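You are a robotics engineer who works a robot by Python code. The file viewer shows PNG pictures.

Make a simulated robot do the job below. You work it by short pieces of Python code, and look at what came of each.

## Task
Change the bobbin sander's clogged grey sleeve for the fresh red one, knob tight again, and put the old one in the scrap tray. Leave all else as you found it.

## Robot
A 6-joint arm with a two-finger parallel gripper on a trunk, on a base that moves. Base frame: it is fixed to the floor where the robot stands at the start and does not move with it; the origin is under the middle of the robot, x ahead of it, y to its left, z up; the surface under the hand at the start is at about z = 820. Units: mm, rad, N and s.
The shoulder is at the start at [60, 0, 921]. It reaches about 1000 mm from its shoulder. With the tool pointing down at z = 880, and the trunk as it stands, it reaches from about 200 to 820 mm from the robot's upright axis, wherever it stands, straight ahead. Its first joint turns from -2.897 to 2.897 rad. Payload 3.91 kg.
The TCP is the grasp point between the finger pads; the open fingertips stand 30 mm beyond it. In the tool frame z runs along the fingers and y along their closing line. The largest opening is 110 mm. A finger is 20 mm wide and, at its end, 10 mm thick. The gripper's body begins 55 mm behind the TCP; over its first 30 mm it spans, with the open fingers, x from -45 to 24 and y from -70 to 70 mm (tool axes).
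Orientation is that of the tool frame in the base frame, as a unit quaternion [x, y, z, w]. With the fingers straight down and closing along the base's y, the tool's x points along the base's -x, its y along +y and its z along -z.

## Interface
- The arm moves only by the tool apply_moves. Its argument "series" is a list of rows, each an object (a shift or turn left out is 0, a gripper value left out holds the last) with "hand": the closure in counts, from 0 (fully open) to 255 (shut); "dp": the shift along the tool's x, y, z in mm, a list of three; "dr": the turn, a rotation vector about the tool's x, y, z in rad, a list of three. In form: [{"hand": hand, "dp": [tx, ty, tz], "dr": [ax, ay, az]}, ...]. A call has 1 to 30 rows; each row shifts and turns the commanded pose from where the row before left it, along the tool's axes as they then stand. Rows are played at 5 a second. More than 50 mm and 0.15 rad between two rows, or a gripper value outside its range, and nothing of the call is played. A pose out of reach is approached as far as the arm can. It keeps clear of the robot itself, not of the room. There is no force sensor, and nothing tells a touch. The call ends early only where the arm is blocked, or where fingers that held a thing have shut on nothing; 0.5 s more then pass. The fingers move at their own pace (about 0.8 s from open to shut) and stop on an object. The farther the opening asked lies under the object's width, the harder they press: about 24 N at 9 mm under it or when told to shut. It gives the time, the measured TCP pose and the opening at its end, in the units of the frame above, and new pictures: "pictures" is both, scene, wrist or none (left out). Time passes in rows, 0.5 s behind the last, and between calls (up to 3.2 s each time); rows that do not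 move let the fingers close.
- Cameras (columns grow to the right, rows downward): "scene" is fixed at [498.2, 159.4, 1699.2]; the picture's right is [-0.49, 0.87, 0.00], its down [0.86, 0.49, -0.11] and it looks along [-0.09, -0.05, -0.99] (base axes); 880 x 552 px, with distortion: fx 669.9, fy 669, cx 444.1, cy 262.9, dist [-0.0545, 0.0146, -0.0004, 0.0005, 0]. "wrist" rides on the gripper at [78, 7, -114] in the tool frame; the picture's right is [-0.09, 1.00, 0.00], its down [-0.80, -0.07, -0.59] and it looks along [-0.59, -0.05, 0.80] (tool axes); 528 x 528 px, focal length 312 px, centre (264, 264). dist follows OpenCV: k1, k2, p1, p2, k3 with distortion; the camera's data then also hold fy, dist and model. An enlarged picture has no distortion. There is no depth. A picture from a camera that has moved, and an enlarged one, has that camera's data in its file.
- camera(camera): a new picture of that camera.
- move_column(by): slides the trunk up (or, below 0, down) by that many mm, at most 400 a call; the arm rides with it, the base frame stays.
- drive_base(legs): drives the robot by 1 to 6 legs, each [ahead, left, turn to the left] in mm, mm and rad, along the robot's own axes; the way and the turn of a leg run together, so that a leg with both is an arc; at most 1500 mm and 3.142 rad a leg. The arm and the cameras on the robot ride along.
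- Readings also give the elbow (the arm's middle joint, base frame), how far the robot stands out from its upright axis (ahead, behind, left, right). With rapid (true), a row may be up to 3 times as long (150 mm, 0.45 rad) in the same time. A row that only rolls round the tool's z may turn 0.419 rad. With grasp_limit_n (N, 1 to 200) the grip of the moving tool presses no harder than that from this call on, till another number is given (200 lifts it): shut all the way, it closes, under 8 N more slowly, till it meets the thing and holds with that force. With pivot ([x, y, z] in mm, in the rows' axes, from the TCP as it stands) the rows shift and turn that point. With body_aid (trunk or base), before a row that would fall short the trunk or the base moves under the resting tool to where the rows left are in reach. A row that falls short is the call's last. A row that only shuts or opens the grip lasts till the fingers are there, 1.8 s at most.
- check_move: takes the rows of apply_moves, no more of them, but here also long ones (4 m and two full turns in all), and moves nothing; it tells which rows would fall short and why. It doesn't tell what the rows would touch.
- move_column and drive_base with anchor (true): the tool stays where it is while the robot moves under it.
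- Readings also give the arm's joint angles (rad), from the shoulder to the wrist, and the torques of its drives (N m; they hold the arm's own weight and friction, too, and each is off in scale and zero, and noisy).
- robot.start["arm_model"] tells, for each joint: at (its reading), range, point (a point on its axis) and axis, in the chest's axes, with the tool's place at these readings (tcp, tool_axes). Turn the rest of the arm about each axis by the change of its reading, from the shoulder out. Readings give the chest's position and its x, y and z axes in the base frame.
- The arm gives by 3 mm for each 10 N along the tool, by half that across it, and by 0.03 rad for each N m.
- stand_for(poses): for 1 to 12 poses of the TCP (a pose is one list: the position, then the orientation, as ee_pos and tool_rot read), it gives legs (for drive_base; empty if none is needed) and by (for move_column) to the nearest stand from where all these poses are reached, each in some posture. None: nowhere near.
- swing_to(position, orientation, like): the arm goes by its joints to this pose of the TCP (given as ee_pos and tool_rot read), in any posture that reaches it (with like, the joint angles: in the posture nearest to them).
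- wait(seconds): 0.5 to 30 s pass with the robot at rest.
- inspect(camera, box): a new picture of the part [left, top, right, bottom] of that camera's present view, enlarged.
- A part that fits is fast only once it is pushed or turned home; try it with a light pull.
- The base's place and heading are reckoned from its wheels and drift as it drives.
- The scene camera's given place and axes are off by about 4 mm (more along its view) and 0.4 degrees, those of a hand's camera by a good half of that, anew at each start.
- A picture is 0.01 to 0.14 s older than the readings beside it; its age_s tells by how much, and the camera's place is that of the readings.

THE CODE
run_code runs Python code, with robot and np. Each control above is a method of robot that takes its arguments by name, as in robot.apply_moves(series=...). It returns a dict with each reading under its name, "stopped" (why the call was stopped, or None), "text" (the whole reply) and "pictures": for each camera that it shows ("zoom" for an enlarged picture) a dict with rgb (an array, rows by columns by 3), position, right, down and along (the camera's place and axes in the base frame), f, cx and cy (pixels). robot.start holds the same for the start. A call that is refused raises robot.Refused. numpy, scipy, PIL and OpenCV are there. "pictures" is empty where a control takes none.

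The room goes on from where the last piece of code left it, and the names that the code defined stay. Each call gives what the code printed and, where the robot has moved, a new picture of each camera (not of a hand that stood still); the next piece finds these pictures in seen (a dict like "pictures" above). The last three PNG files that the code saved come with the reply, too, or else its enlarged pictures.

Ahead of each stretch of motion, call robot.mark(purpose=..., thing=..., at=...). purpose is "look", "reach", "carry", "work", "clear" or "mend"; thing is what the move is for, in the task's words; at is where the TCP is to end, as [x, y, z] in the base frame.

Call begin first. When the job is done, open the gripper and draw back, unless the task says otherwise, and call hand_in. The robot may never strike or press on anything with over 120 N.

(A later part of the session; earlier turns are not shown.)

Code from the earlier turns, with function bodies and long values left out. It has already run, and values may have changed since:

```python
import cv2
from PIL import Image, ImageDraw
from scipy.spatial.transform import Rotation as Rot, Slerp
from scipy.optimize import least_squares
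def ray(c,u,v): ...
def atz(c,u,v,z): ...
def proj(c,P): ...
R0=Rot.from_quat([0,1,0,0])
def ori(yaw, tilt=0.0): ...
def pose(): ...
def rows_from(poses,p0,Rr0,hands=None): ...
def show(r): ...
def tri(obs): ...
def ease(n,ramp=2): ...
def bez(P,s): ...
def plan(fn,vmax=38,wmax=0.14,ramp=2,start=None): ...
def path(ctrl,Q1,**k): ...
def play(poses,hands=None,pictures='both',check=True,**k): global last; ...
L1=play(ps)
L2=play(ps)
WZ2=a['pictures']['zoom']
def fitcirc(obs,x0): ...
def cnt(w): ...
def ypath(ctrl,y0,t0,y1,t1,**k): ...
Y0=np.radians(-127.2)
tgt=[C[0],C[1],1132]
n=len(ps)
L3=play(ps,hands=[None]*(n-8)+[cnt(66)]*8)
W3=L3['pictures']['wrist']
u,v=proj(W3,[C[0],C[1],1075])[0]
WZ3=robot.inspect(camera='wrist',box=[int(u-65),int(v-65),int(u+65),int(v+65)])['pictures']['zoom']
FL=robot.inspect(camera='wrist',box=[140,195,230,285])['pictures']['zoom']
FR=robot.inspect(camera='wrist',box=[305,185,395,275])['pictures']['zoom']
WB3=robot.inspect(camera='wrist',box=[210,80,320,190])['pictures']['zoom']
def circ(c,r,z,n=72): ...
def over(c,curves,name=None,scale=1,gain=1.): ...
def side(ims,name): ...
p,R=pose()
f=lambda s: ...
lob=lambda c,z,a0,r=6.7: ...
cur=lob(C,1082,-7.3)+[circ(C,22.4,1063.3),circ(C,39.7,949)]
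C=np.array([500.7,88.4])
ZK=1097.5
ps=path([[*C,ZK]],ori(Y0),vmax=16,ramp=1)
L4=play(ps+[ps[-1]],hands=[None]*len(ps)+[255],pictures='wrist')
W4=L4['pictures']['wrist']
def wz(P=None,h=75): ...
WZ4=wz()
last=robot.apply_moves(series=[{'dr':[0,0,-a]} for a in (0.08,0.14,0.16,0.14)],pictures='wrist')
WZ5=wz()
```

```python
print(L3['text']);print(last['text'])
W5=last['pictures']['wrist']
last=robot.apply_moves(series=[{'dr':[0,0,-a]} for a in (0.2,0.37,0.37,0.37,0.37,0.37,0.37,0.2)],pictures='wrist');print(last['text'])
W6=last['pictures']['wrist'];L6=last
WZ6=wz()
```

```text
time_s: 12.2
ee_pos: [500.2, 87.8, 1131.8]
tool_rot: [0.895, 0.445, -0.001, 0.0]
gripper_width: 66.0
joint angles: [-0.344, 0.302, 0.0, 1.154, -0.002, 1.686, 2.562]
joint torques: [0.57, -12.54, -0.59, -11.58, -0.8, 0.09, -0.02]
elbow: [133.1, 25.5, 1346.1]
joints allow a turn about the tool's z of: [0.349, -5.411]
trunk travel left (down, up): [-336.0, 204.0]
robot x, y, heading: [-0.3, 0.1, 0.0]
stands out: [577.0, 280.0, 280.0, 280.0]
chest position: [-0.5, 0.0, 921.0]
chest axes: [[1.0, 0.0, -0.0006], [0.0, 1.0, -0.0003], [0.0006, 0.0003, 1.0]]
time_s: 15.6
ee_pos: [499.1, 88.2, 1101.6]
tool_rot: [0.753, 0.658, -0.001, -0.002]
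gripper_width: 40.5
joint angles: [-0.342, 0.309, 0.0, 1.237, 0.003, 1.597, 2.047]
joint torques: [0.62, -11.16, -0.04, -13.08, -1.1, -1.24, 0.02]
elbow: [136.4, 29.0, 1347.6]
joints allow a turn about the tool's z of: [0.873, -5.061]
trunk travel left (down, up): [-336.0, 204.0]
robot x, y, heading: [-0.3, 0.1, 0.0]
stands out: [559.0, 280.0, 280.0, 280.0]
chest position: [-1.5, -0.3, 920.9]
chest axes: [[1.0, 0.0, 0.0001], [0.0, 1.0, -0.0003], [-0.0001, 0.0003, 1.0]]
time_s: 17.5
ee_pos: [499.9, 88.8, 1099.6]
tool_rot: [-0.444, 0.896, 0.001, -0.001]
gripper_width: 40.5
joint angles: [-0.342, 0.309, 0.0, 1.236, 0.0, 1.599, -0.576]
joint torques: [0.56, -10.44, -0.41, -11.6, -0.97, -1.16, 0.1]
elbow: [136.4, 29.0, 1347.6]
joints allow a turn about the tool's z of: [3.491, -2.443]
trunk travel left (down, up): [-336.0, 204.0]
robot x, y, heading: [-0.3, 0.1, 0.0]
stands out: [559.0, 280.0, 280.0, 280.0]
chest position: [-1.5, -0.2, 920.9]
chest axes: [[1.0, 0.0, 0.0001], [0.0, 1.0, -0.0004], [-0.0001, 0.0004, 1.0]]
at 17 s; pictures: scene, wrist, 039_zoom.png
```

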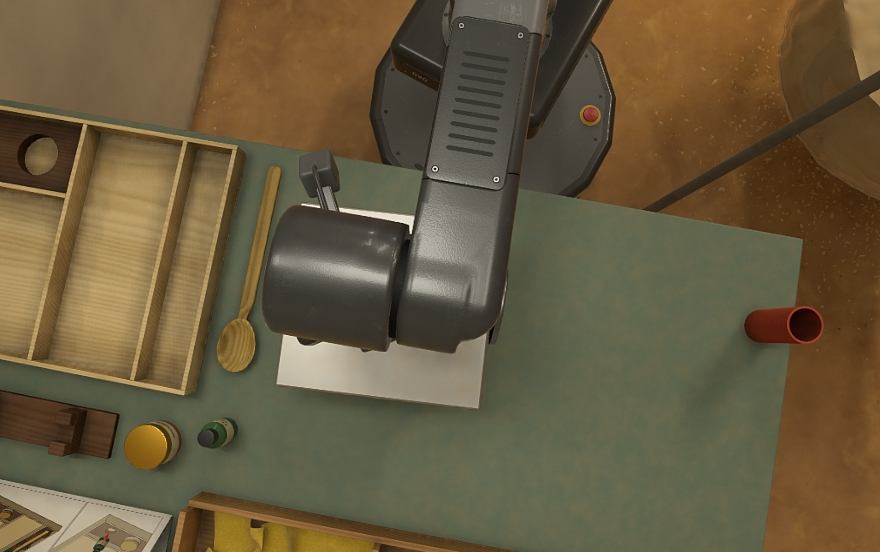

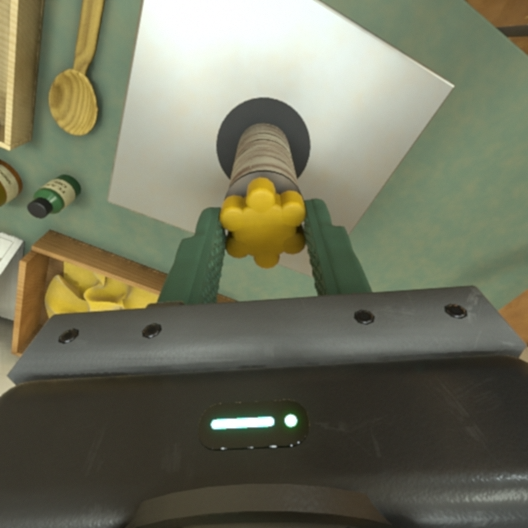

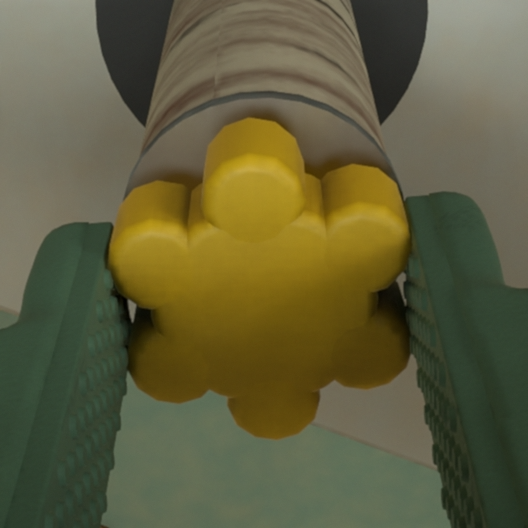

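```python
AM=robot.start['arm_model']
def fk(r,chest=True):
    q=np.array(r['joint angles']) if isinstance(r,dict) else np.array(r)
    p=np.array(AM['tcp'],float);M=np.array(AM['tool_axes'],float).T
    for i in range(6,-1,-1):
        ax=np.array(AM['axis'][i],float)
        if not ax.any():continue
        Q=Rot.from_rotvec(ax/np.linalg.norm(ax)*(q[i]-AM['at'][i]));o=np.array(AM['point'][i]);p=o+Q.apply(p-o);M=Q.as_matrix()@M
    if chest and isinstance(r,dict):
        A=np.array(r['chest axes']).T;return np.array(r['chest position'])+A@p,A@M
    return p+[0,0,921],M
for r in (robot.start,L1,L2,L3,L4,L6): print(r['ee_pos'],fk(r)[0],fk(r,False)[0],r['chest position'])
for r in (robot.start,L1,L2,L3,L4,L6):
    c=r['pictures']['wrist'];R=Rot.from_quat(r['tool_rot']);print(R.inv().apply(c['position']-r['ee_pos']),R.inv().apply(c['along']),R.inv().apply(c['right']))
for c in (W4,WZ4,W5,WZ5,W6,WZ6): print(c['position'])
side([Image.fromarray(c['rgb'][80:290,180:350]).resize((510,630),Image.BICUBIC) for c in (W4,W5,W6)],'c.png')
```

```text
[483.4, -131.0, 1073.2] [ 481.997 -130.966 1072.68 ] [ 482.39  -130.42  1073.057] [-0.5, -0.5, 921.0]
[470.1, -39.9, 1229.3] [ 468.383  -39.51  1230.091] [ 469.221  -39.21  1230.185] [-0.9, -0.3, 921.0]
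[490.6, 35.5, 1199.6] [ 489.017   36.185 1200.644] [ 489.449   36.485 1200.937] [-0.6, -0.3, 921.0]
[500.2, 87.8, 1131.8] [ 498.3     88.281 1133.249] [ 498.673   88.217 1133.574] [-0.5, 0.0, 921.0]
[499.1, 88.2, 1101.5] [ 497.655   87.442 1099.978] [ 498.819   87.453 1100.221] [-1.2, -0.1, 920.9]
[499.9, 88.8, 1099.6] [ 497.705   87.673 1100.527] [ 499.223   87.801 1100.612] [-1.5, -0.2, 920.9]
[  76.223    6.377 -111.461] [-0.593 -0.052  0.804] [-0.088  0.996 -0.001]
[  77.388    8.089 -113.516] [-0.593 -0.051  0.804] [-0.087  0.996 -0.001]
[  76.904    5.83  -114.07 ] [-0.593 -0.053  0.803] [-0.088  0.996  0.001]
[  77.947    7.208 -115.446] [-0.592 -0.05   0.804] [-0.086  0.996 -0.001]
[  78.202    8.031 -111.598] [-0.593 -0.052  0.803] [-0.087  0.996  0.001]
[  77.929    6.291 -114.713] [-0.59  -0.054  0.806] [-0.088  0.996  0.002]
[ 552.5  145.5 1213.3]
[ 552.5  145.5 1213.3]
[ 518.1  163.9 1213.5]
[ 518.1  163.9 1213.5]
[ 448.    30.5 1214.4]
[ 448.    30.5 1214.4]
at 17 s; pictures: c.png
```

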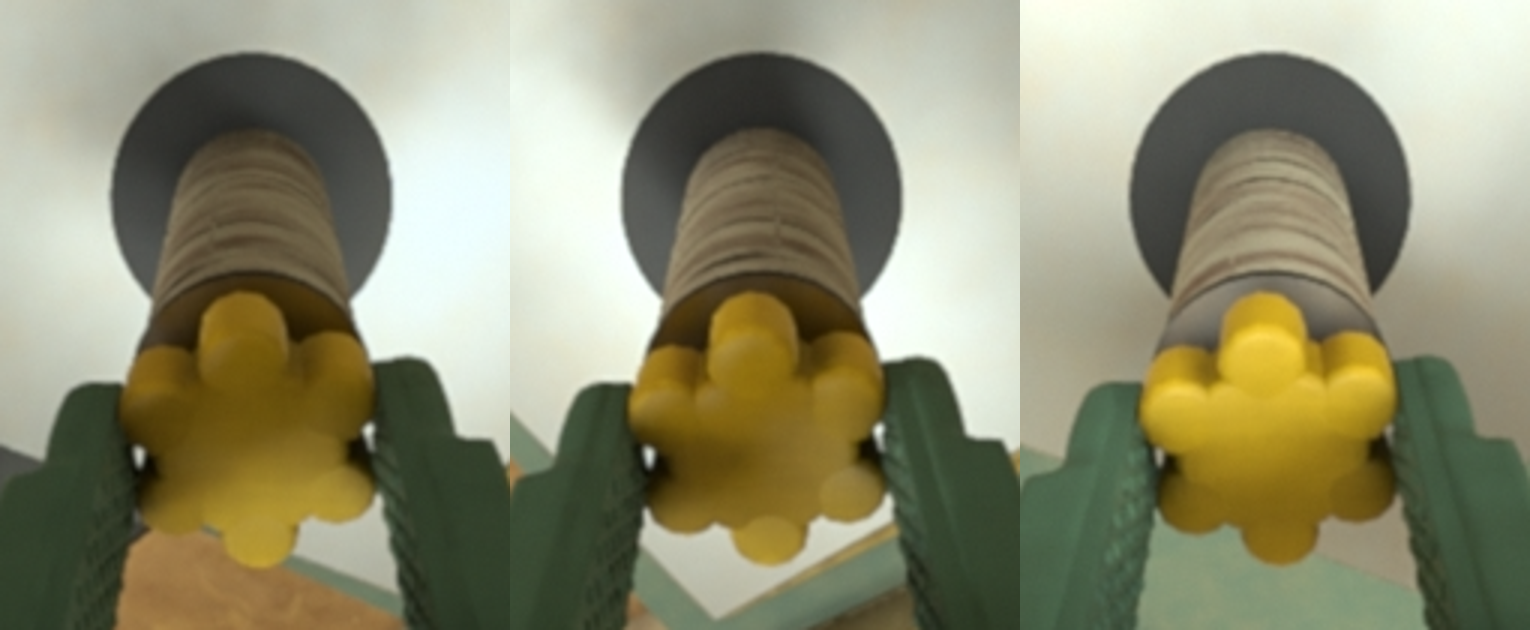

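```python
rt=np.array([-0.0872,0.9962,0]);al=np.array([-0.5925,-0.0519,0.8039]);al/=np.linalg.norm(al)
RCT=Rot.from_matrix(np.array([rt,np.cross(al,rt),al]).T);PCT=np.array([77.7,6.8,-113.7])
def campose(c):
    R=Rot.from_matrix(np.array([c['right'],c['down'],c['along']]).T)*RCT.inv()
    return np.array(c['position'])-R.apply(PCT),R
def pose(): return campose(robot.camera(camera='wrist')['pictures']['wrist'])
def yawof(R): x=R.apply([-1,0,0]);return np.arctan2(x[1],x[0])
def show(r):
    p,R=pose()
    print('t',r['time_s'],'stopped',r['stopped'],'ee',r['ee_pos'],'tcp(cam)',p,'yaw %.1f'%np.degrees(yawof(R)),'z',R.apply([0,0,1]),'w',r['gripper_width'])
    print('  q',r['joint angles'],'tau',r['joint torques'])
last=robot.apply_moves(series=[{'dr':[0,0,-a]} for a in (0.2,0.37,0.37,0.37,0.37,0.37,0.2)]+[{'dp':[0,0,-4],'dr':[0,0,-0.1]},{'dp':[0,0,-3]}],pictures='wrist');show(last)
W7=last['pictures']['wrist'];L7=last
WZ7=wz()
```

```text
t 19.6 stopped None ee [500.1, 88.9, 1100.1] tcp(cam) [ 501.016   89.093 1100.379] yaw -172.6 z [-0.002 -0.001 -1.   ] w 40.5
  q [-0.342, 0.305, 0.0, 1.236, 0.002, 1.6, -2.927] tau [1.42, -16.2, -0.58, -16.61, -2.05, -0.53, -0.01]
at 20 s; pictures: scene, wrist, 044_zoom.png
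```

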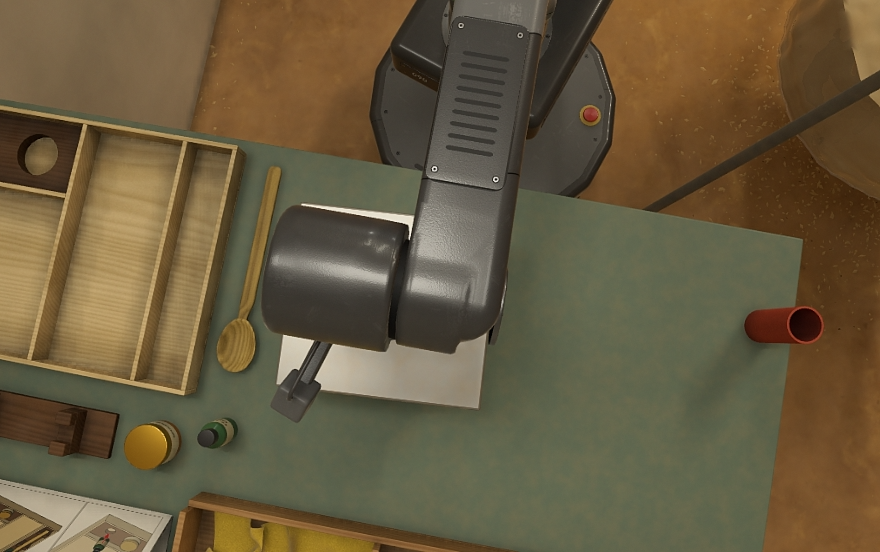

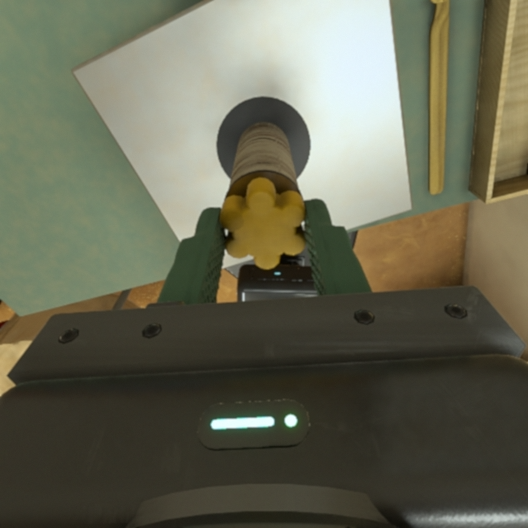

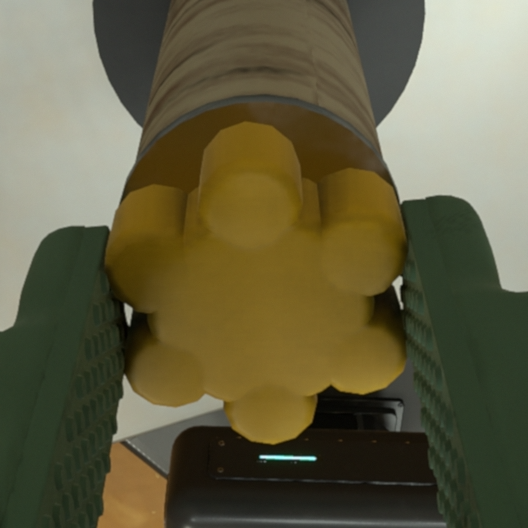

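```python
def T(p,R): M=np.eye(4);M[:3,:3]=R.as_matrix();M[:3,3]=p;return M
def unT(M): return M[:3,3].copy(),Rot.from_matrix(M[:3,:3])
def meas(r): return T(r['ee_pos'],Rot.from_quat(r['tool_rot']))
inv=np.linalg.inv
G=[T([470,-40,1230],ori(-0.25,0.45)),T([492,35,1200],ori(1.45,0.45)),T([500.6,88,1132],ori(Y0)),T([500.7,88.4,1097.5],ori(Y0))]
Ms=[robot.start,L1,L2,L3,L4]
rel=[np.eye(4)]
for m,g in zip(Ms,G): rel.append(rel[-1]@inv(meas(m))@g)
def res(x):
    T0=T(x[:3],Rot.from_rotvec(x[3:])*R0);o=[]
    for m,rl in zip(Ms[:4],rel):
        p,R=unT(T0@rl)
        for q,Q in (unT(meas(m)),campose(m['pictures']['wrist'])): o+=list(q-p)+list((Q*R.inv()).as_rotvec()*500)
    return np.array(o)
s=least_squares(res,[483,-131,1073,0,0,0]);print(s.x);print(s.fun.reshape(-1,6))
T0=T(s.x[:3],Rot.from_rotvec(s.x[3:])*R0)
CMD=T0@rel[4]@T([0,0,-7],Rot.from_rotvec([0,0,-(0.52+2.62+2.35)]))
p,R=unT(CMD);print(p,np.degrees(yawof(R)),R.apply([0,0,1]));print(fk(L7)[0],L7['chest position'],L7['chest axes'])
# same crop of each zoom
def recrop(c,f=1400,cx=264,cy=520):
    s=f/c['f'];M=np.array([[s,0,cx-s*c['cx']+(s-1)*.5],[0,s,cy-s*c['cy']+(s-1)*.5]]);d=dict(c);d.update(rgb=cv2.warpAffine(c['rgb'],M,(528,528),flags=cv2.INTER_CUBIC),f=f,cx=cx,cy=cy);return d
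side([Image.fromarray(recrop(c,3000,300,1130)['rgb'][:,100:400]) for c in (WZ4,WZ5,WZ6,WZ7)],'c.png')
```

```text
[ 483.325 -130.506 1072.476   -0.001    0.002   -0.001]
[[ 0.075 -0.494  0.724 -0.455  0.162  0.655]
 [ 1.634 -0.875 -1.46   0.143 -0.256  0.077]
 [ 0.107 -0.269 -0.054  1.141  0.279 -2.551]
 [ 0.84   1.054 -0.076  1.472  0.153 -2.016]
 [-0.928  0.188 -0.295 -0.383 -0.264  0.375]
 [ 0.252  0.677  0.51   0.09  -0.597 -0.079]
 [-1.331 -0.057 -0.53  -0.828  0.632  1.019]
 [-0.648 -0.225  1.182 -1.079  0.034  1.621]]
[ 502.067   88.501 1105.032] -172.76296503142854 [ 0.001  0.002 -1.   ]
[ 499.276   88.666 1102.204] [1.0, 0.6, 921.4] [[1.0, 0.0, -0.0008], [0.0, 1.0, -0.0006], [0.0008, 0.0006, 1.0]]
at 20 s; pictures: c.png
```

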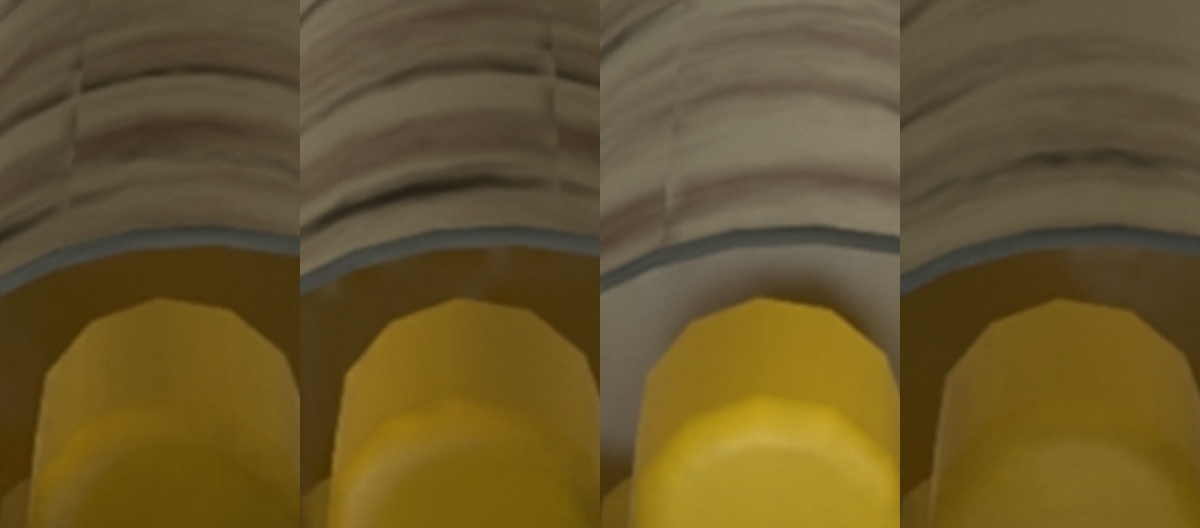

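```python
def mpose(): return campose(robot.camera(camera='wrist')['pictures']['wrist'])
def pose(): return unT(CMD)
LOG=[]
def show(r):
    p,R=mpose();c,Rc=pose()
    print('t',r['time_s'],'stopped',r['stopped'],'cmd',c,'ee',r['ee_pos'],'cam',p,'fk',fk(r)[0],'w',r['gripper_width'])
    print('  yaw cmd %.1f meas %.1f'%(np.degrees(yawof(Rc)),np.degrees(yawof(R))),'q',r['joint angles'],'tau',r['joint torques'])
def play(poses,hands=None,pictures='wrist',**k):
    global last,CMD
    rows=rows_from(poses,*pose(),hands)
    for r_ in rows:
        r_['dp']=[0. if abs(x)<1e-6 else x for x in r_['dp']];r_['dr']=[0. if abs(x)<1e-8 else x for x in r_['dr']]
    assert len(rows)<=30,len(rows)
    last=robot.apply_moves(series=rows,pictures=pictures,**k); CMD=T(*poses[-1]); LOG.append((CMD.copy(),last)); show(last)
    if last['stopped']: print(last['text'])
    return last
def roll(p,y0,y1,w=0.40):
    for n in range(1,60):
        e=ease(n,1)
        if np.max(np.diff(np.r_[0,e]))*abs(y1-y0)<=w:break
    return [(np.array(p,float),ori(y0+(y1-y0)*s)) for s in e]
C=np.array([500.6,88.4])
YA=np.radians(-112.7);YB=np.radians(187.3)
robot.mark(purpose='work',thing='knob (unscrew)',at=[*C,1105])
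P=np.array([*C,1099.5])
ps=[(np.array([*C,1101.5]),ori(YB))]*2+[(P,ori(YB-0.1))]+roll(P,YB-0.1,YA)
hs=[None,cnt(60)]+[None]*(len(ps)-2)
ps+=[ps[-1]]*2;hs+=[None,255]
L8=play(ps,hs);WZ8=wz()
ps=roll(P,YA,YB-0.1)+[(P+[0,0,4],ori(YB)),(P+[0,0,6],ori(YB))]
L9=play(ps);WZ9=wz()
```

```text
t 24.6 stopped None cmd [ 500.6   88.4 1099.5] ee [499.8, 88.4, 1099.3] cam [ 500.736   87.853 1099.828] fk [ 499.146   87.852 1100.74 ] w 40.5
  yaw cmd -112.7 meas -112.7 q [-0.342, 0.307, 0.0, 1.239, 0.0, 1.597, 2.309] tau [-0.7, -12.55, -0.58, -13.38, -1.0, -0.65, 0.1]
t 28.0 stopped None cmd [ 500.6   88.4 1105.5] ee [500.1, 87.6, 1101.6] cam [ 500.165   87.855 1100.899] fk [ 498.905   88.911 1101.82 ] w 40.5
  yaw cmd -172.7 meas -172.4 q [-0.344, 0.307, 0.0, 1.234, 0.002, 1.606, -2.932] tau [-0.17, -17.21, -0.15, -17.76, -1.48, -0.43, -0.07]
at 28 s; pictures: scene, wrist, 049_zoom.png, 053_zoom.png
```

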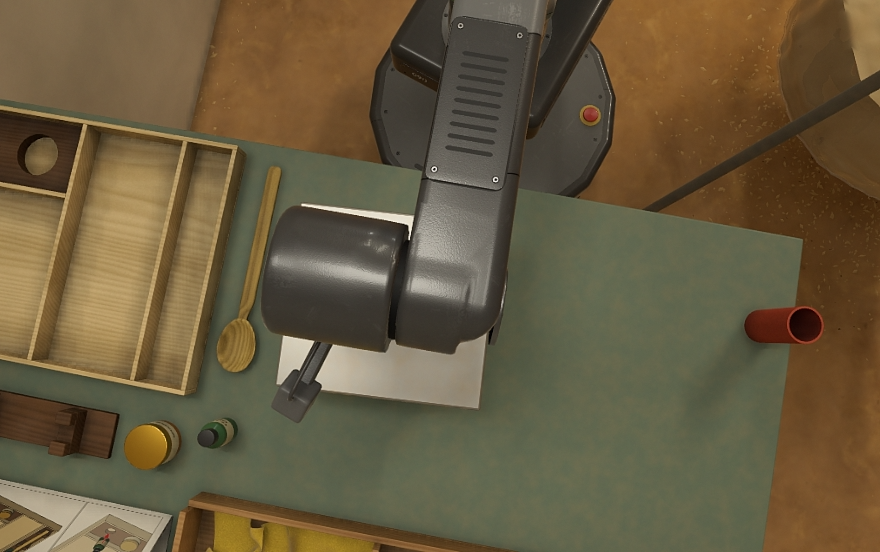

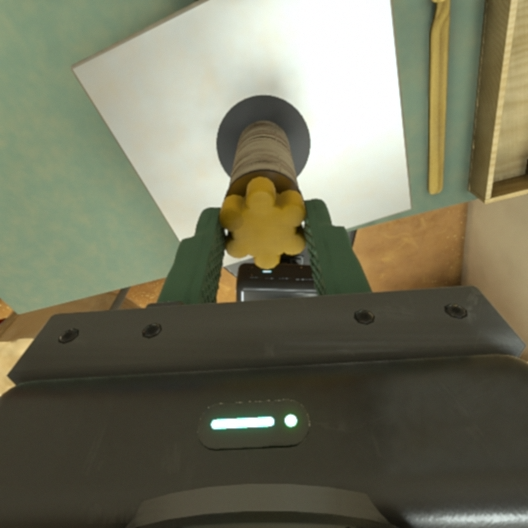

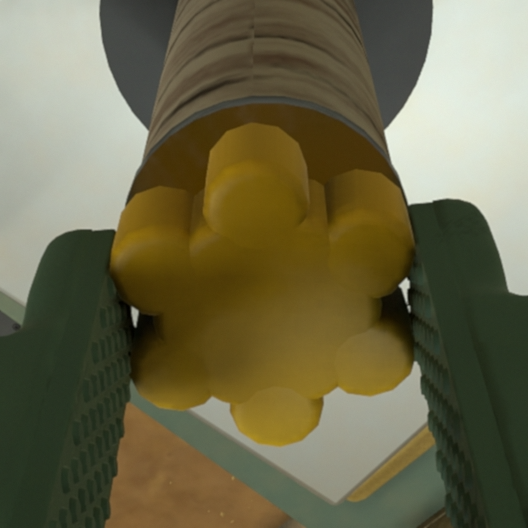

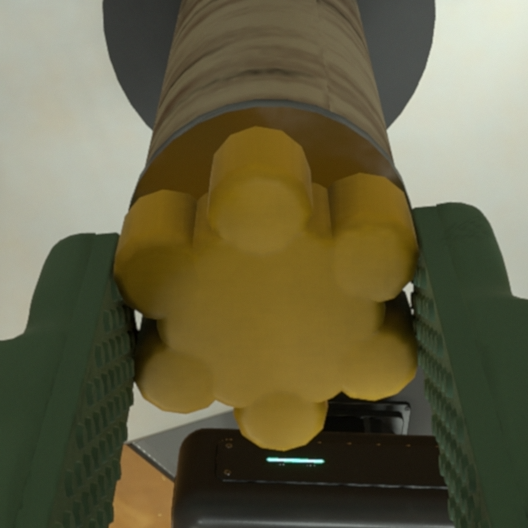

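```python
from scipy.ndimage import map_coordinates, gaussian_filter1d
def toolcam(c):
    d=dict(c);M=RCT.as_matrix();d.update(position=PCT,right=M[:,0],down=M[:,1],along=M[:,2]);return d
def edges(c,P,w=8,minmag=3):
    uv=proj(c,P);t=np.gradient(uv,axis=0);n=np.c_[t[:,1],-t[:,0]];n/=np.linalg.norm(n,axis=1)[:,None]
    s=np.arange(-w,w+.01,.25);im=c['rgb'].astype(float);out=[]
    for a,b in zip(uv,n):
        q=a+s[:,None]*b
        if q.min()<1 or q[:,0].max()>im.shape[1]-2 or q[:,1].max()>im.shape[0]-2: continue
        g=np.sqrt(sum(gaussian_filter1d(map_coordinates(im[...,k],[q[:,1]-.5,q[:,0]-.5],order=1),3,order=1)**2 for k in range(3)))*4
        i=g.argmax()
        if g[i]>minmag and 1<i<len(s)-2: out.append(q[i])
    return np.array(out)
def arc(c,r,z,a0,a1,n=40):
    a=np.radians(np.linspace(a0,a1,n));return np.c_[c[0]+r*np.cos(a),c[1]+r*np.sin(a),np.full(n,z)]
for nm,z in [('4',WZ4),('5',WZ5),('6',WZ6),('7',WZ7),('8',WZ8),('9',WZ9)]:
    c=toolcam(z)
    E=np.r_[edges(c,arc([0,0],39.2,151,85,125),12),edges(c,arc([0,0],39.2,151,-125,-85),12)]
    s=least_squares(lambda x:[np.linalg.norm(atz(c,u,v,x[2])[:2]-x[:2])-39.2 for u,v in E],[0,0,151],loss='soft_l1',f_scale=.2)
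    print(nm,len(E),s.x,s.fun.std())
ims=[Image.fromarray(recrop(c,1100,264,440)['rgb']) for c in (WZ4,WZ7,WZ8,WZ9)]
side([i.crop((80,0,450,500)) for i in ims],'c.png')
side([Image.fromarray(recrop(c,3000,300,1130)['rgb'][:,100:400]) for c in (WZ4,WZ7,WZ8,WZ9)],'d.png')
```

```text
4 78 [ -0.611  -0.184 151.782] 0.0392186646870577
5 78 [ -0.563  -0.167 151.868] 0.04370413393191303
6 76 [ -0.616  -0.589 152.329] 0.04151894751010405
7 77 [ -0.092  -0.389 152.829] 0.04335557430521981
8 78 [  0.341  -0.287 152.069] 0.04333819556717018
9 79 [  1.046  -0.373 153.096] 0.05348948074150472
at 28 s; pictures: c.png, d.png
```

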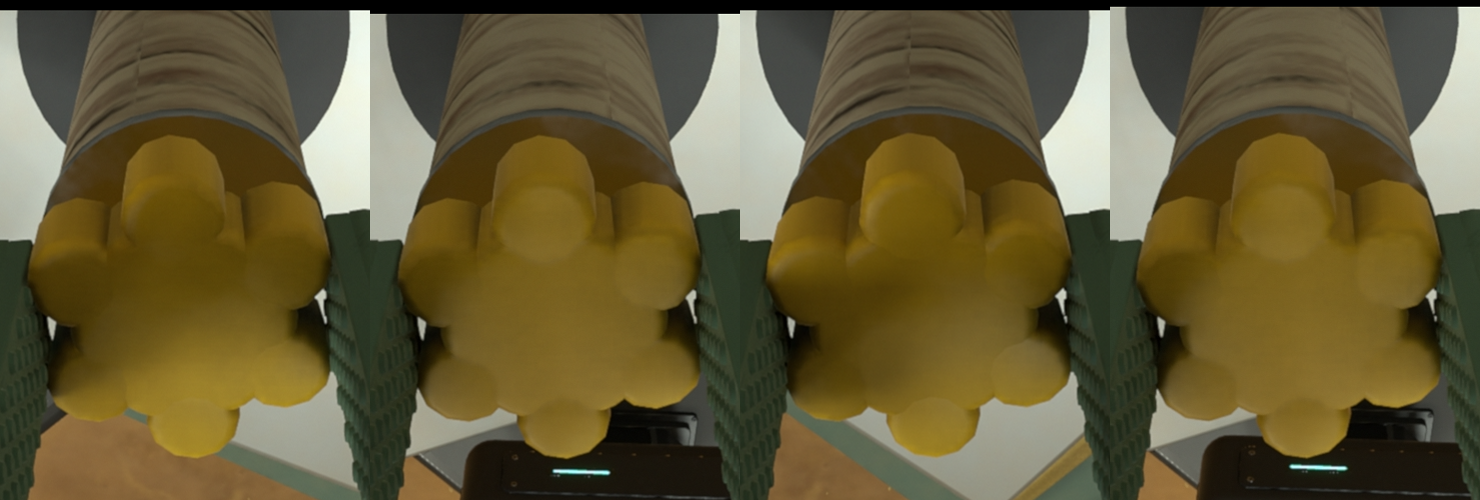

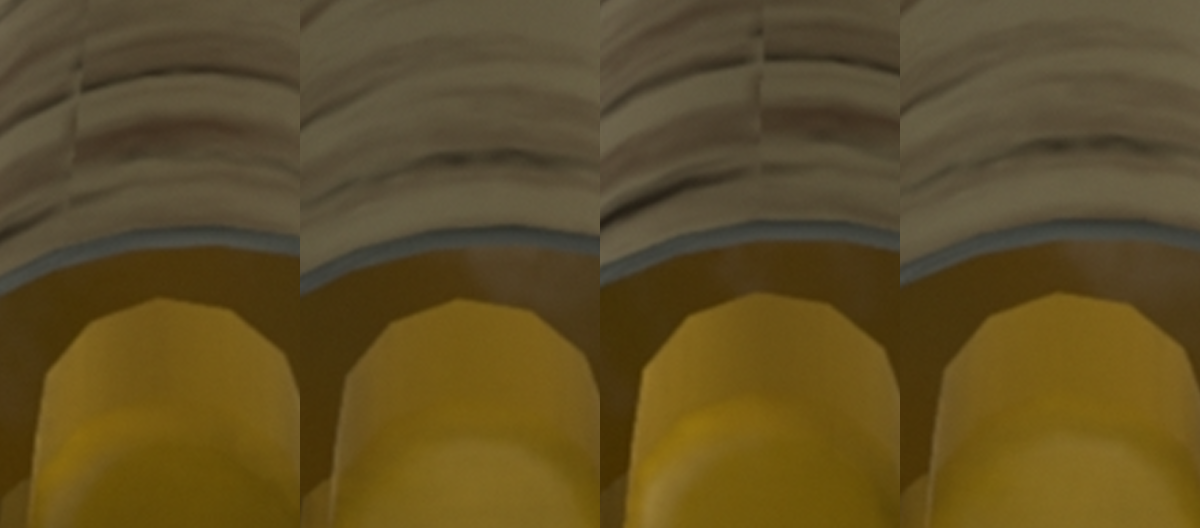

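```python
def ringfit(z,z0=152,xy=(0,0)):
    c=toolcam(z)
    E=np.r_[edges(c,arc(xy,39.2,z0,85,125),12),edges(c,arc(xy,39.2,z0,-125,-85),12)]
    s=least_squares(lambda x:[np.linalg.norm(atz(c,u,v,x[2])[:2]-x[:2])-39.2 for u,v in E],[*xy,z0],loss='soft_l1',f_scale=.2)
    return s.x
def wz(): return robot.inspect(camera='wrist',box=[188,130,338,280])['pictures']['zoom']
def stroke(z):
    P=np.array([*C,z])
    ps=[(P+[0,0,1],ori(YB))]*2+[(P,ori(YB-0.1))]+roll(P,YB-0.1,YA)
    hs=[None,cnt(60)]+[None]*(len(ps)-2)
    ps+=[ps[-1]]*2;hs+=[None,255]
    play(ps,hs);a=ringfit(wz())
    play([(P+[0,0,4.5],ori(YA+0.12))]+roll(P+[0,0,4.5],YA+0.12,YB));b=ringfit(wz())
    print(a,b,'rise',b[2]-a[2]);return b[2]-a[2]
robot.mark(purpose='work',thing='knob (unscrew)',at=[*C,1105])
stroke(1100.3)
```

```text
t 33.7 stopped None cmd [ 500.6   88.4 1100.3] ee [499.8, 87.5, 1102.5] cam [ 500.165   87.921 1102.424] fk [ 499.054   88.895 1103.323] w 40.5
  yaw cmd -112.7 meas -112.7 q [-0.344, 0.305, 0.0, 1.234, 0.0, 1.602, 2.311] tau [0.21, -12.51, -0.03, -11.3, -0.85, 0.36, 0.02]
t 37.2 stopped None cmd [ 500.6   88.4 1104.8] ee [500.0, 89.3, 1104.5] cam [ 500.547   88.199 1103.078] fk [ 499.172   88.345 1103.768] w 40.5
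  yaw cmd -172.7 meas -172.8 q [-0.342, 0.305, 0.0, 1.232, 0.002, 1.606, -2.925] tau [0.23, -15.61, 0.09, -15.57, -1.41, -0.13, 0.02]
[ -0.238  -0.269 154.098] [ -0.223  -0.37  155.059] rise 0.960839658984014
at 37 s; pictures: scene, wrist, 057_zoom.png, 060_zoom.png
```

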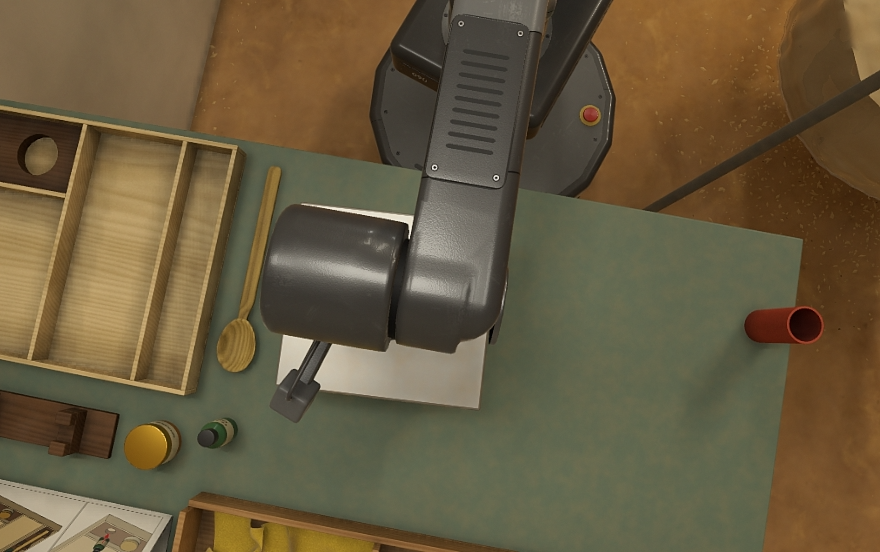

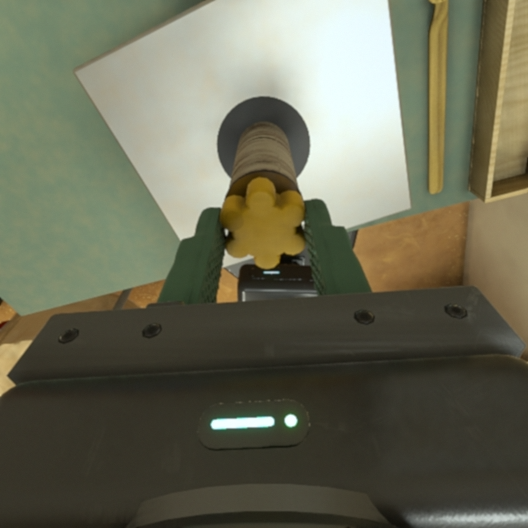

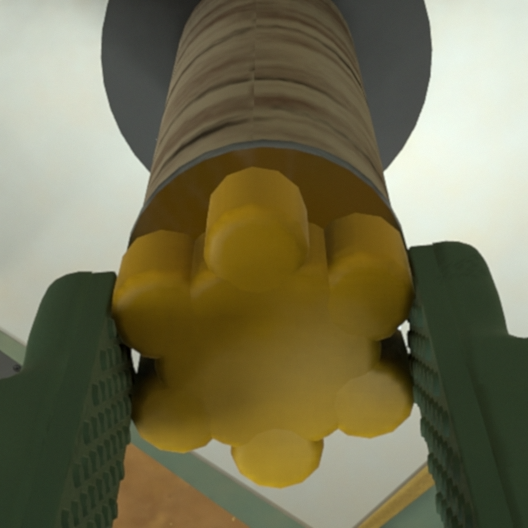

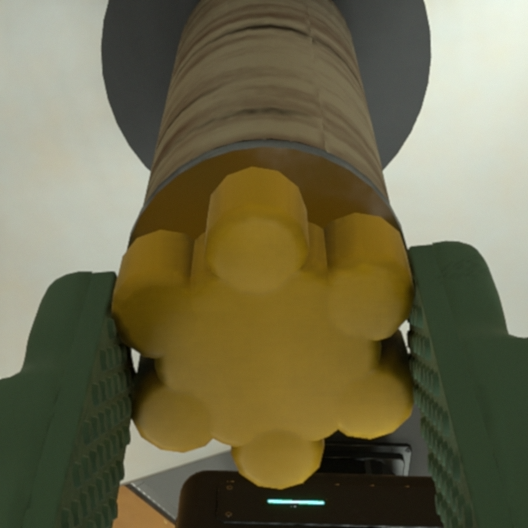

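```python
robot.mark(purpose='work',thing='knob (unscrew)',at=[*C,1106])
stroke(1101.3)
```

```text
t 42.5 stopped None cmd [ 500.6   88.4 1101.3] ee [499.6, 86.3, 1103.3] cam [ 501.707   87.406 1102.594] fk [ 498.085   88.371 1103.379] w 40.5
  yaw cmd -112.7 meas -112.7 q [-0.34, 0.304, 0.0, 1.234, 0.002, 1.6, 2.307] tau [0.87, -12.36, -0.61, -11.94, -1.4, -0.62, 0.08]
t 45.9 stopped None cmd [ 500.6   88.4 1105.8] ee [499.7, 87.4, 1103.3] cam [ 499.199   88.491 1104.419] fk [ 497.622   89.077 1104.565] w 40.7
  yaw cmd -172.7 meas -172.6 q [-0.342, 0.304, 0.0, 1.23, 0.002, 1.609, -2.929] tau [0.97, -15.81, -0.65, -16.88, -1.88, -1.05, 0.05]
[  0.042  -0.589 155.17 ] [  0.75   -0.559 156.195] rise 1.0250468585208807
at 46 s; pictures: scene, wrist, 064_zoom.png, 067_zoom.png
```

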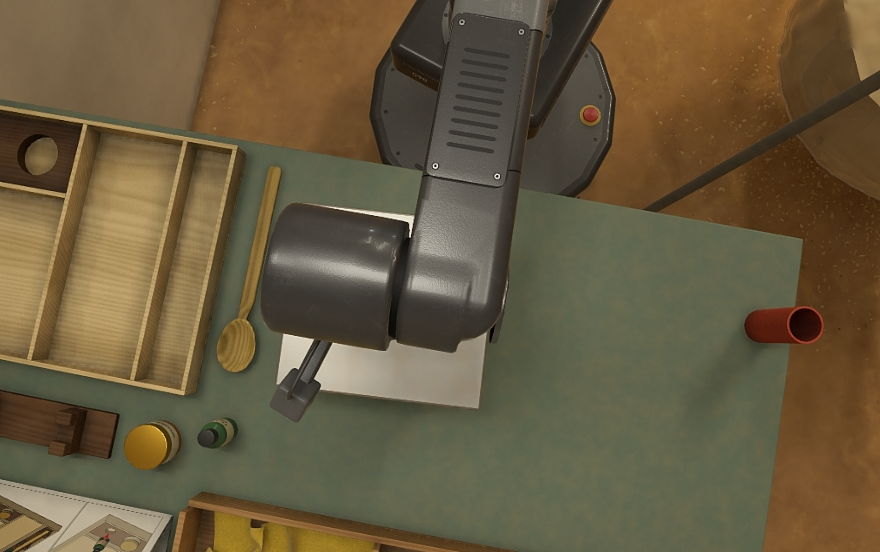

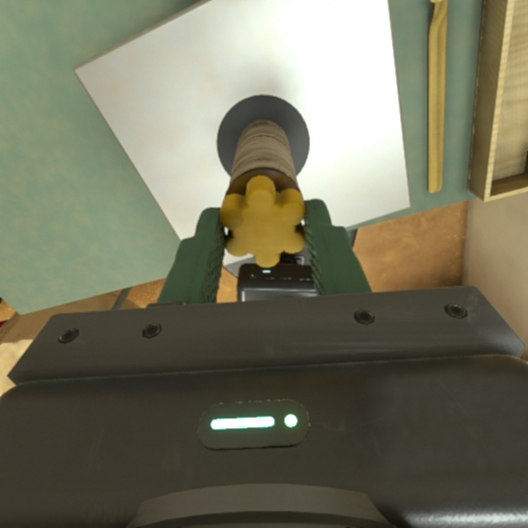

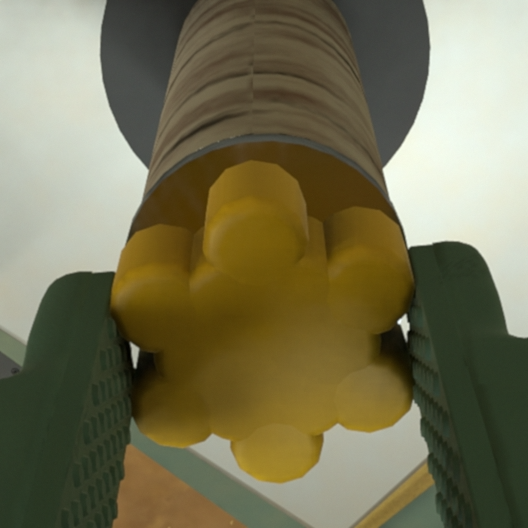

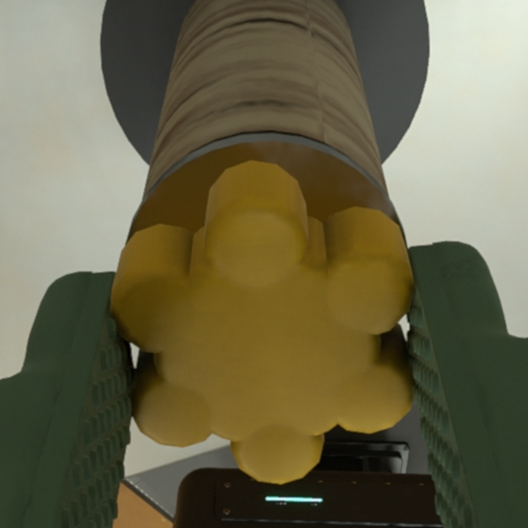

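```python
WZ10=wz()
robot.mark(purpose='work',thing='knob (unscrew)',at=[*C,1107])
stroke(1102.3)
```

```text
t 51.2 stopped None cmd [ 500.6   88.4 1102.3] ee [499.6, 87.8, 1103.9] cam [ 500.307   88.016 1103.797] fk [ 498.251   88.361 1103.023] w 40.5
  yaw cmd -112.7 meas -112.9 q [-0.34, 0.304, 0.0, 1.234, 0.003, 1.602, 2.309] tau [0.44, -13.45, -0.25, -12.27, -0.96, 0.09, 0.04]
t 54.7 stopped None cmd [ 500.6   88.4 1106.8] ee [499.4, 86.3, 1108.3] cam [ 501.221   87.65  1108.294] fk [ 498.306   89.121 1108.622] w 40.5
  yaw cmd -172.7 meas -172.7 q [-0.344, 0.302, 0.0, 1.222, -0.002, 1.614, -2.925] tau [0.28, -12.87, -0.33, -12.34, -0.91, 0.08, -0.02]
[ -0.601  -0.361 155.048] [ -0.682  -1.148 159.691] rise 4.643273841669156
at 55 s; pictures: scene, wrist, 069_zoom.png, 072_zoom.png, 075_zoom.png
```

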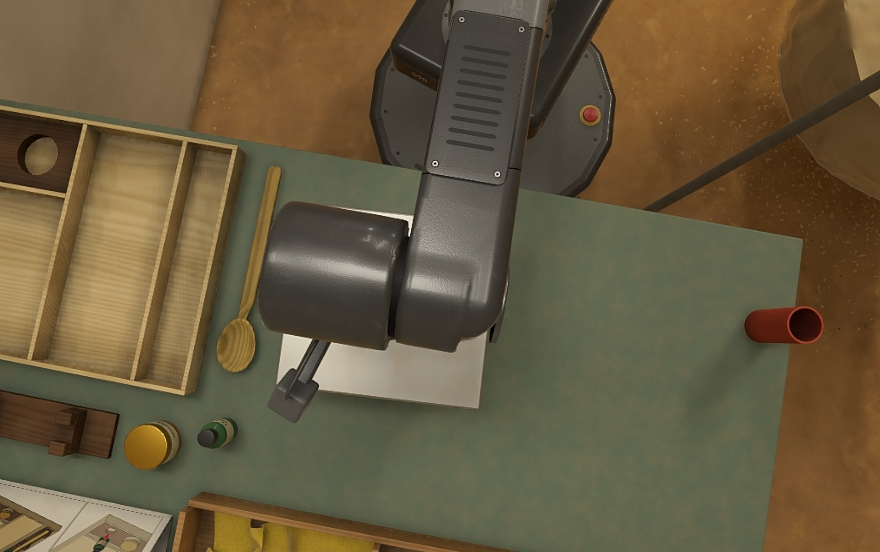

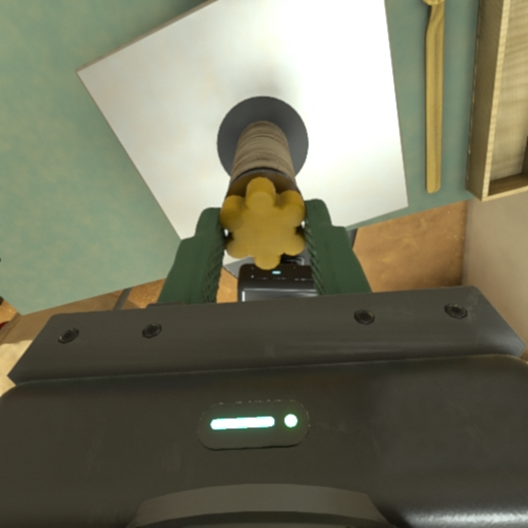

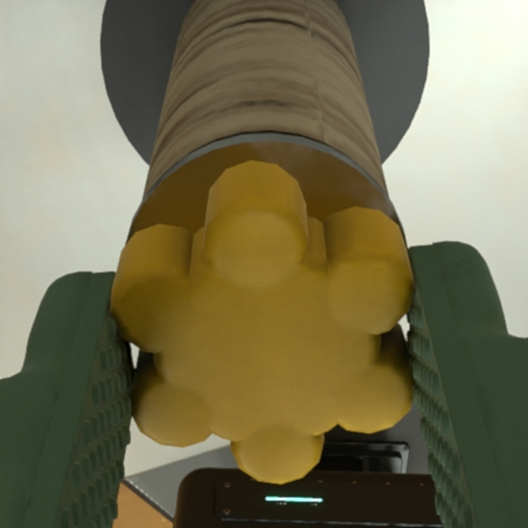

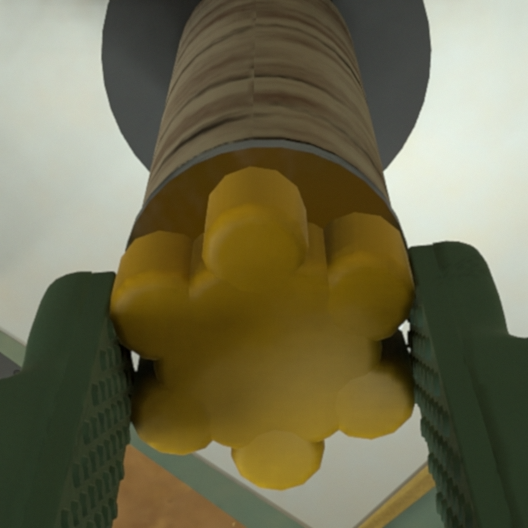

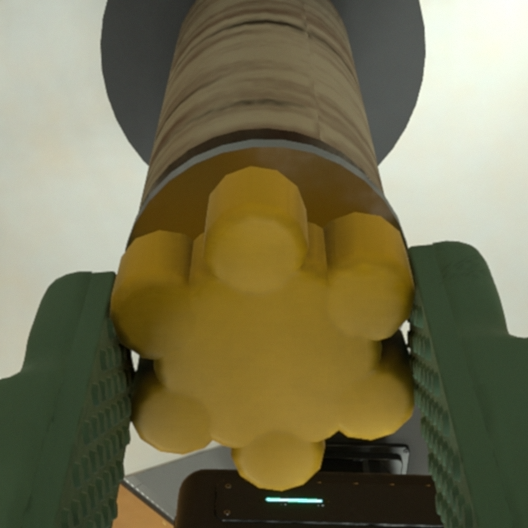

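```python
WZ11=wz()
KP=np.array([440.,290.])
robot.mark(purpose='carry',thing='knob',at=[*KP,860])
p0=pose()[0]
def seq(segs):
    # segs: list of functions s->(p,R)
    n=len(segs)
    def fn(s):
        i=min(int(s*n),n-1);return segs[i](s*n-i)
    return fn
def seg(ctrl,y0,t0,y1,t1): return lambda s:(bez(ctrl,s),ori(y0+(y1-y0)*s,t0+(t1-t0)*s))
YK1=np.radians(172)
ps=plan(seq([seg([p0,[*C,1140]],YB,0,YB,0),seg([[*C,1140],[*C,1160],[485,125,1160]],YB,0,YK1,0)]),vmax=22)
L12=play(ps,pictures='both');W12=L12['pictures']['wrist']
u,v=proj(W12,[*C,1060])[0]
WZ12=robot.inspect(camera='wrist',box=[int(u-55),int(v-55),int(u+55),int(v+55)])['pictures']['zoom']
```

```text
t 56.4 stopped None cmd [ 485.  125. 1160.] ee [482.1, 125.0, 1160.6] cam [ 484.028  125.184 1160.84 ] fk [ 482.011  125.947 1161.559] w 40.5
  yaw cmd 172.0 meas 171.8 q [-0.435, 0.284, 0.0, 1.098, -0.002, 1.758, -2.566] tau [0.66, -12.44, -0.15, -12.74, -0.8, 0.2, 0.04]
at 56 s; pictures: scene, wrist, 077_zoom.png, 080_zoom.png
```

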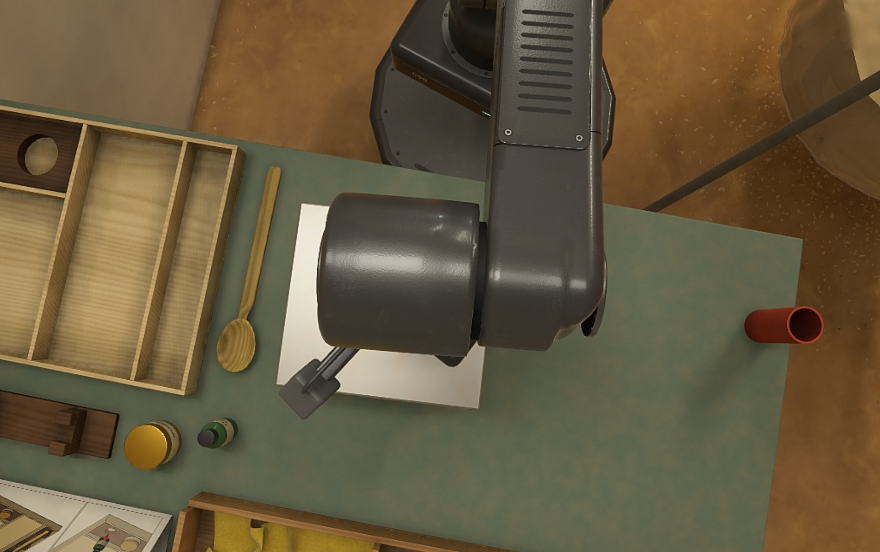

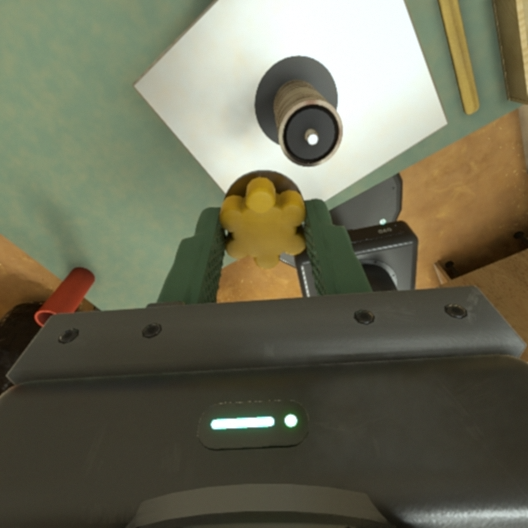

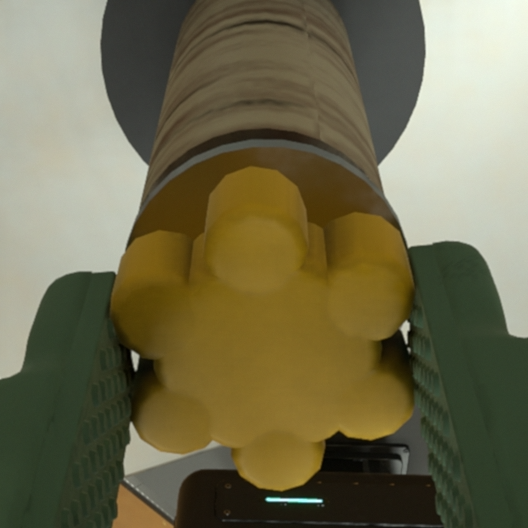

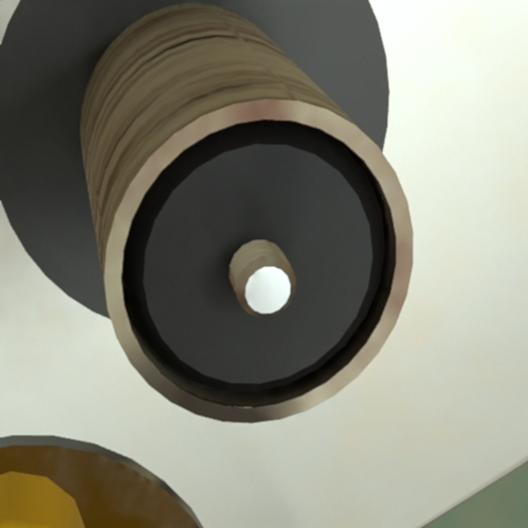

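```python
def cfit(c,xy,r,z,spans,free='xyz',w=8,it=2):
    x=np.array([xy[0],xy[1],z,r],float);idx=[i for i,k in enumerate('xyzr') if k in free]
    for _ in range(it):
        E=np.concatenate([edges(c,arc(x[:2],x[3],x[2],a,b),w).reshape(-1,2) for a,b in spans])
        def res(y):
            t=x.copy();t[idx]=y;return [np.linalg.norm(atz(c,u,v,t[2])[:2]-t[:2])-t[3] for u,v in E]
        s=least_squares(res,x[idx],loss='soft_l1',f_scale=.1);x[idx]=s.x;w=max(4,w/2)
    return x,len(E),float(np.median(np.abs(s.fun)))
c0=atz(WZ12,258,260,1060)
a=cfit(WZ12,c0[:2],21.7,1060,[(0,360)],'xyz');print('sleeve top',a)
a=cfit(WZ12,c0[:2],21.7,1060,[(0,360)],'xyr');print('sleeve top',a)
print('inner',cfit(WZ12,a[0][:2],19.2,1060,[(0,360)],'xyr',w=5))
print('drum flat',cfit(WZ12,a[0][:2],16.3,1060,[(0,360)],'xyr',w=5))
for z in (1066,1070,1074): print(z,atz(WZ12,268,290,z))
print('ring',cfit(W12,C,39.2,948,[(-120,110)],'xyz',w=4))
print('washer in hand',cfit(toolcam(wz()),[0,0],22.4,38,[(-60,60)],'xy'))
robot.mark(purpose='carry',thing='knob',at=[*KP,857])
YK=np.radians(120)
ps=plan(seq([seg([pose()[0],[455,230,1160],[*KP,1100],[*KP,900]],YK1,0,YK,0),seg([[*KP,900],[*KP,866]],YK,0,YK,0)]),vmax=38)
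ps+=[(np.array([*KP,z]),ori(YK)) for z in (860,857)]
L13=play(ps,pictures='both');WZ13=wz()
```

```text
sleeve top (array([ 502.204,   89.931, 1061.913,   21.7  ]), 30, 0.17334387190067346)
sleeve top (array([ 501.709,   89.738, 1060.   ,   21.91 ]), 30, 0.1742717089169208)
inner (array([ 501.842,   89.788, 1060.   ,   19.724]), 29, 0.11563442755292996)
drum flat (array([ 500.796,   89.68 , 1060.   ,   15.554]), 40, 0.02943102258264574)
1066 [ 499.499   89.182 1066.   ]
1070 [ 500.654   89.537 1070.   ]
1074 [ 501.81    89.892 1074.   ]
ring (array([499.435,  89.802, 946.254,  39.2  ]), 40, 0.03252511520687307)
washer in hand (array([ 1.162,  0.121, 38.   , 22.4  ]), 40, 0.08323615583531563)
t 59.7 stopped None cmd [440. 290. 857.] ee [439.0, 290.5, 860.1] cam [438.94  288.993 861.654] fk [437.349 291.248 861.706] w 40.5
  yaw cmd 120.0 meas 120.2 q [-0.791, 0.592, 0.0, 1.56, -0.002, 0.99, -1.307] tau [-0.58, -12.57, -0.48, -6.86, -0.08, -0.1, 0.05]
at 60 s; pictures: scene, wrist, 082_zoom.png, 085_zoom.png
```

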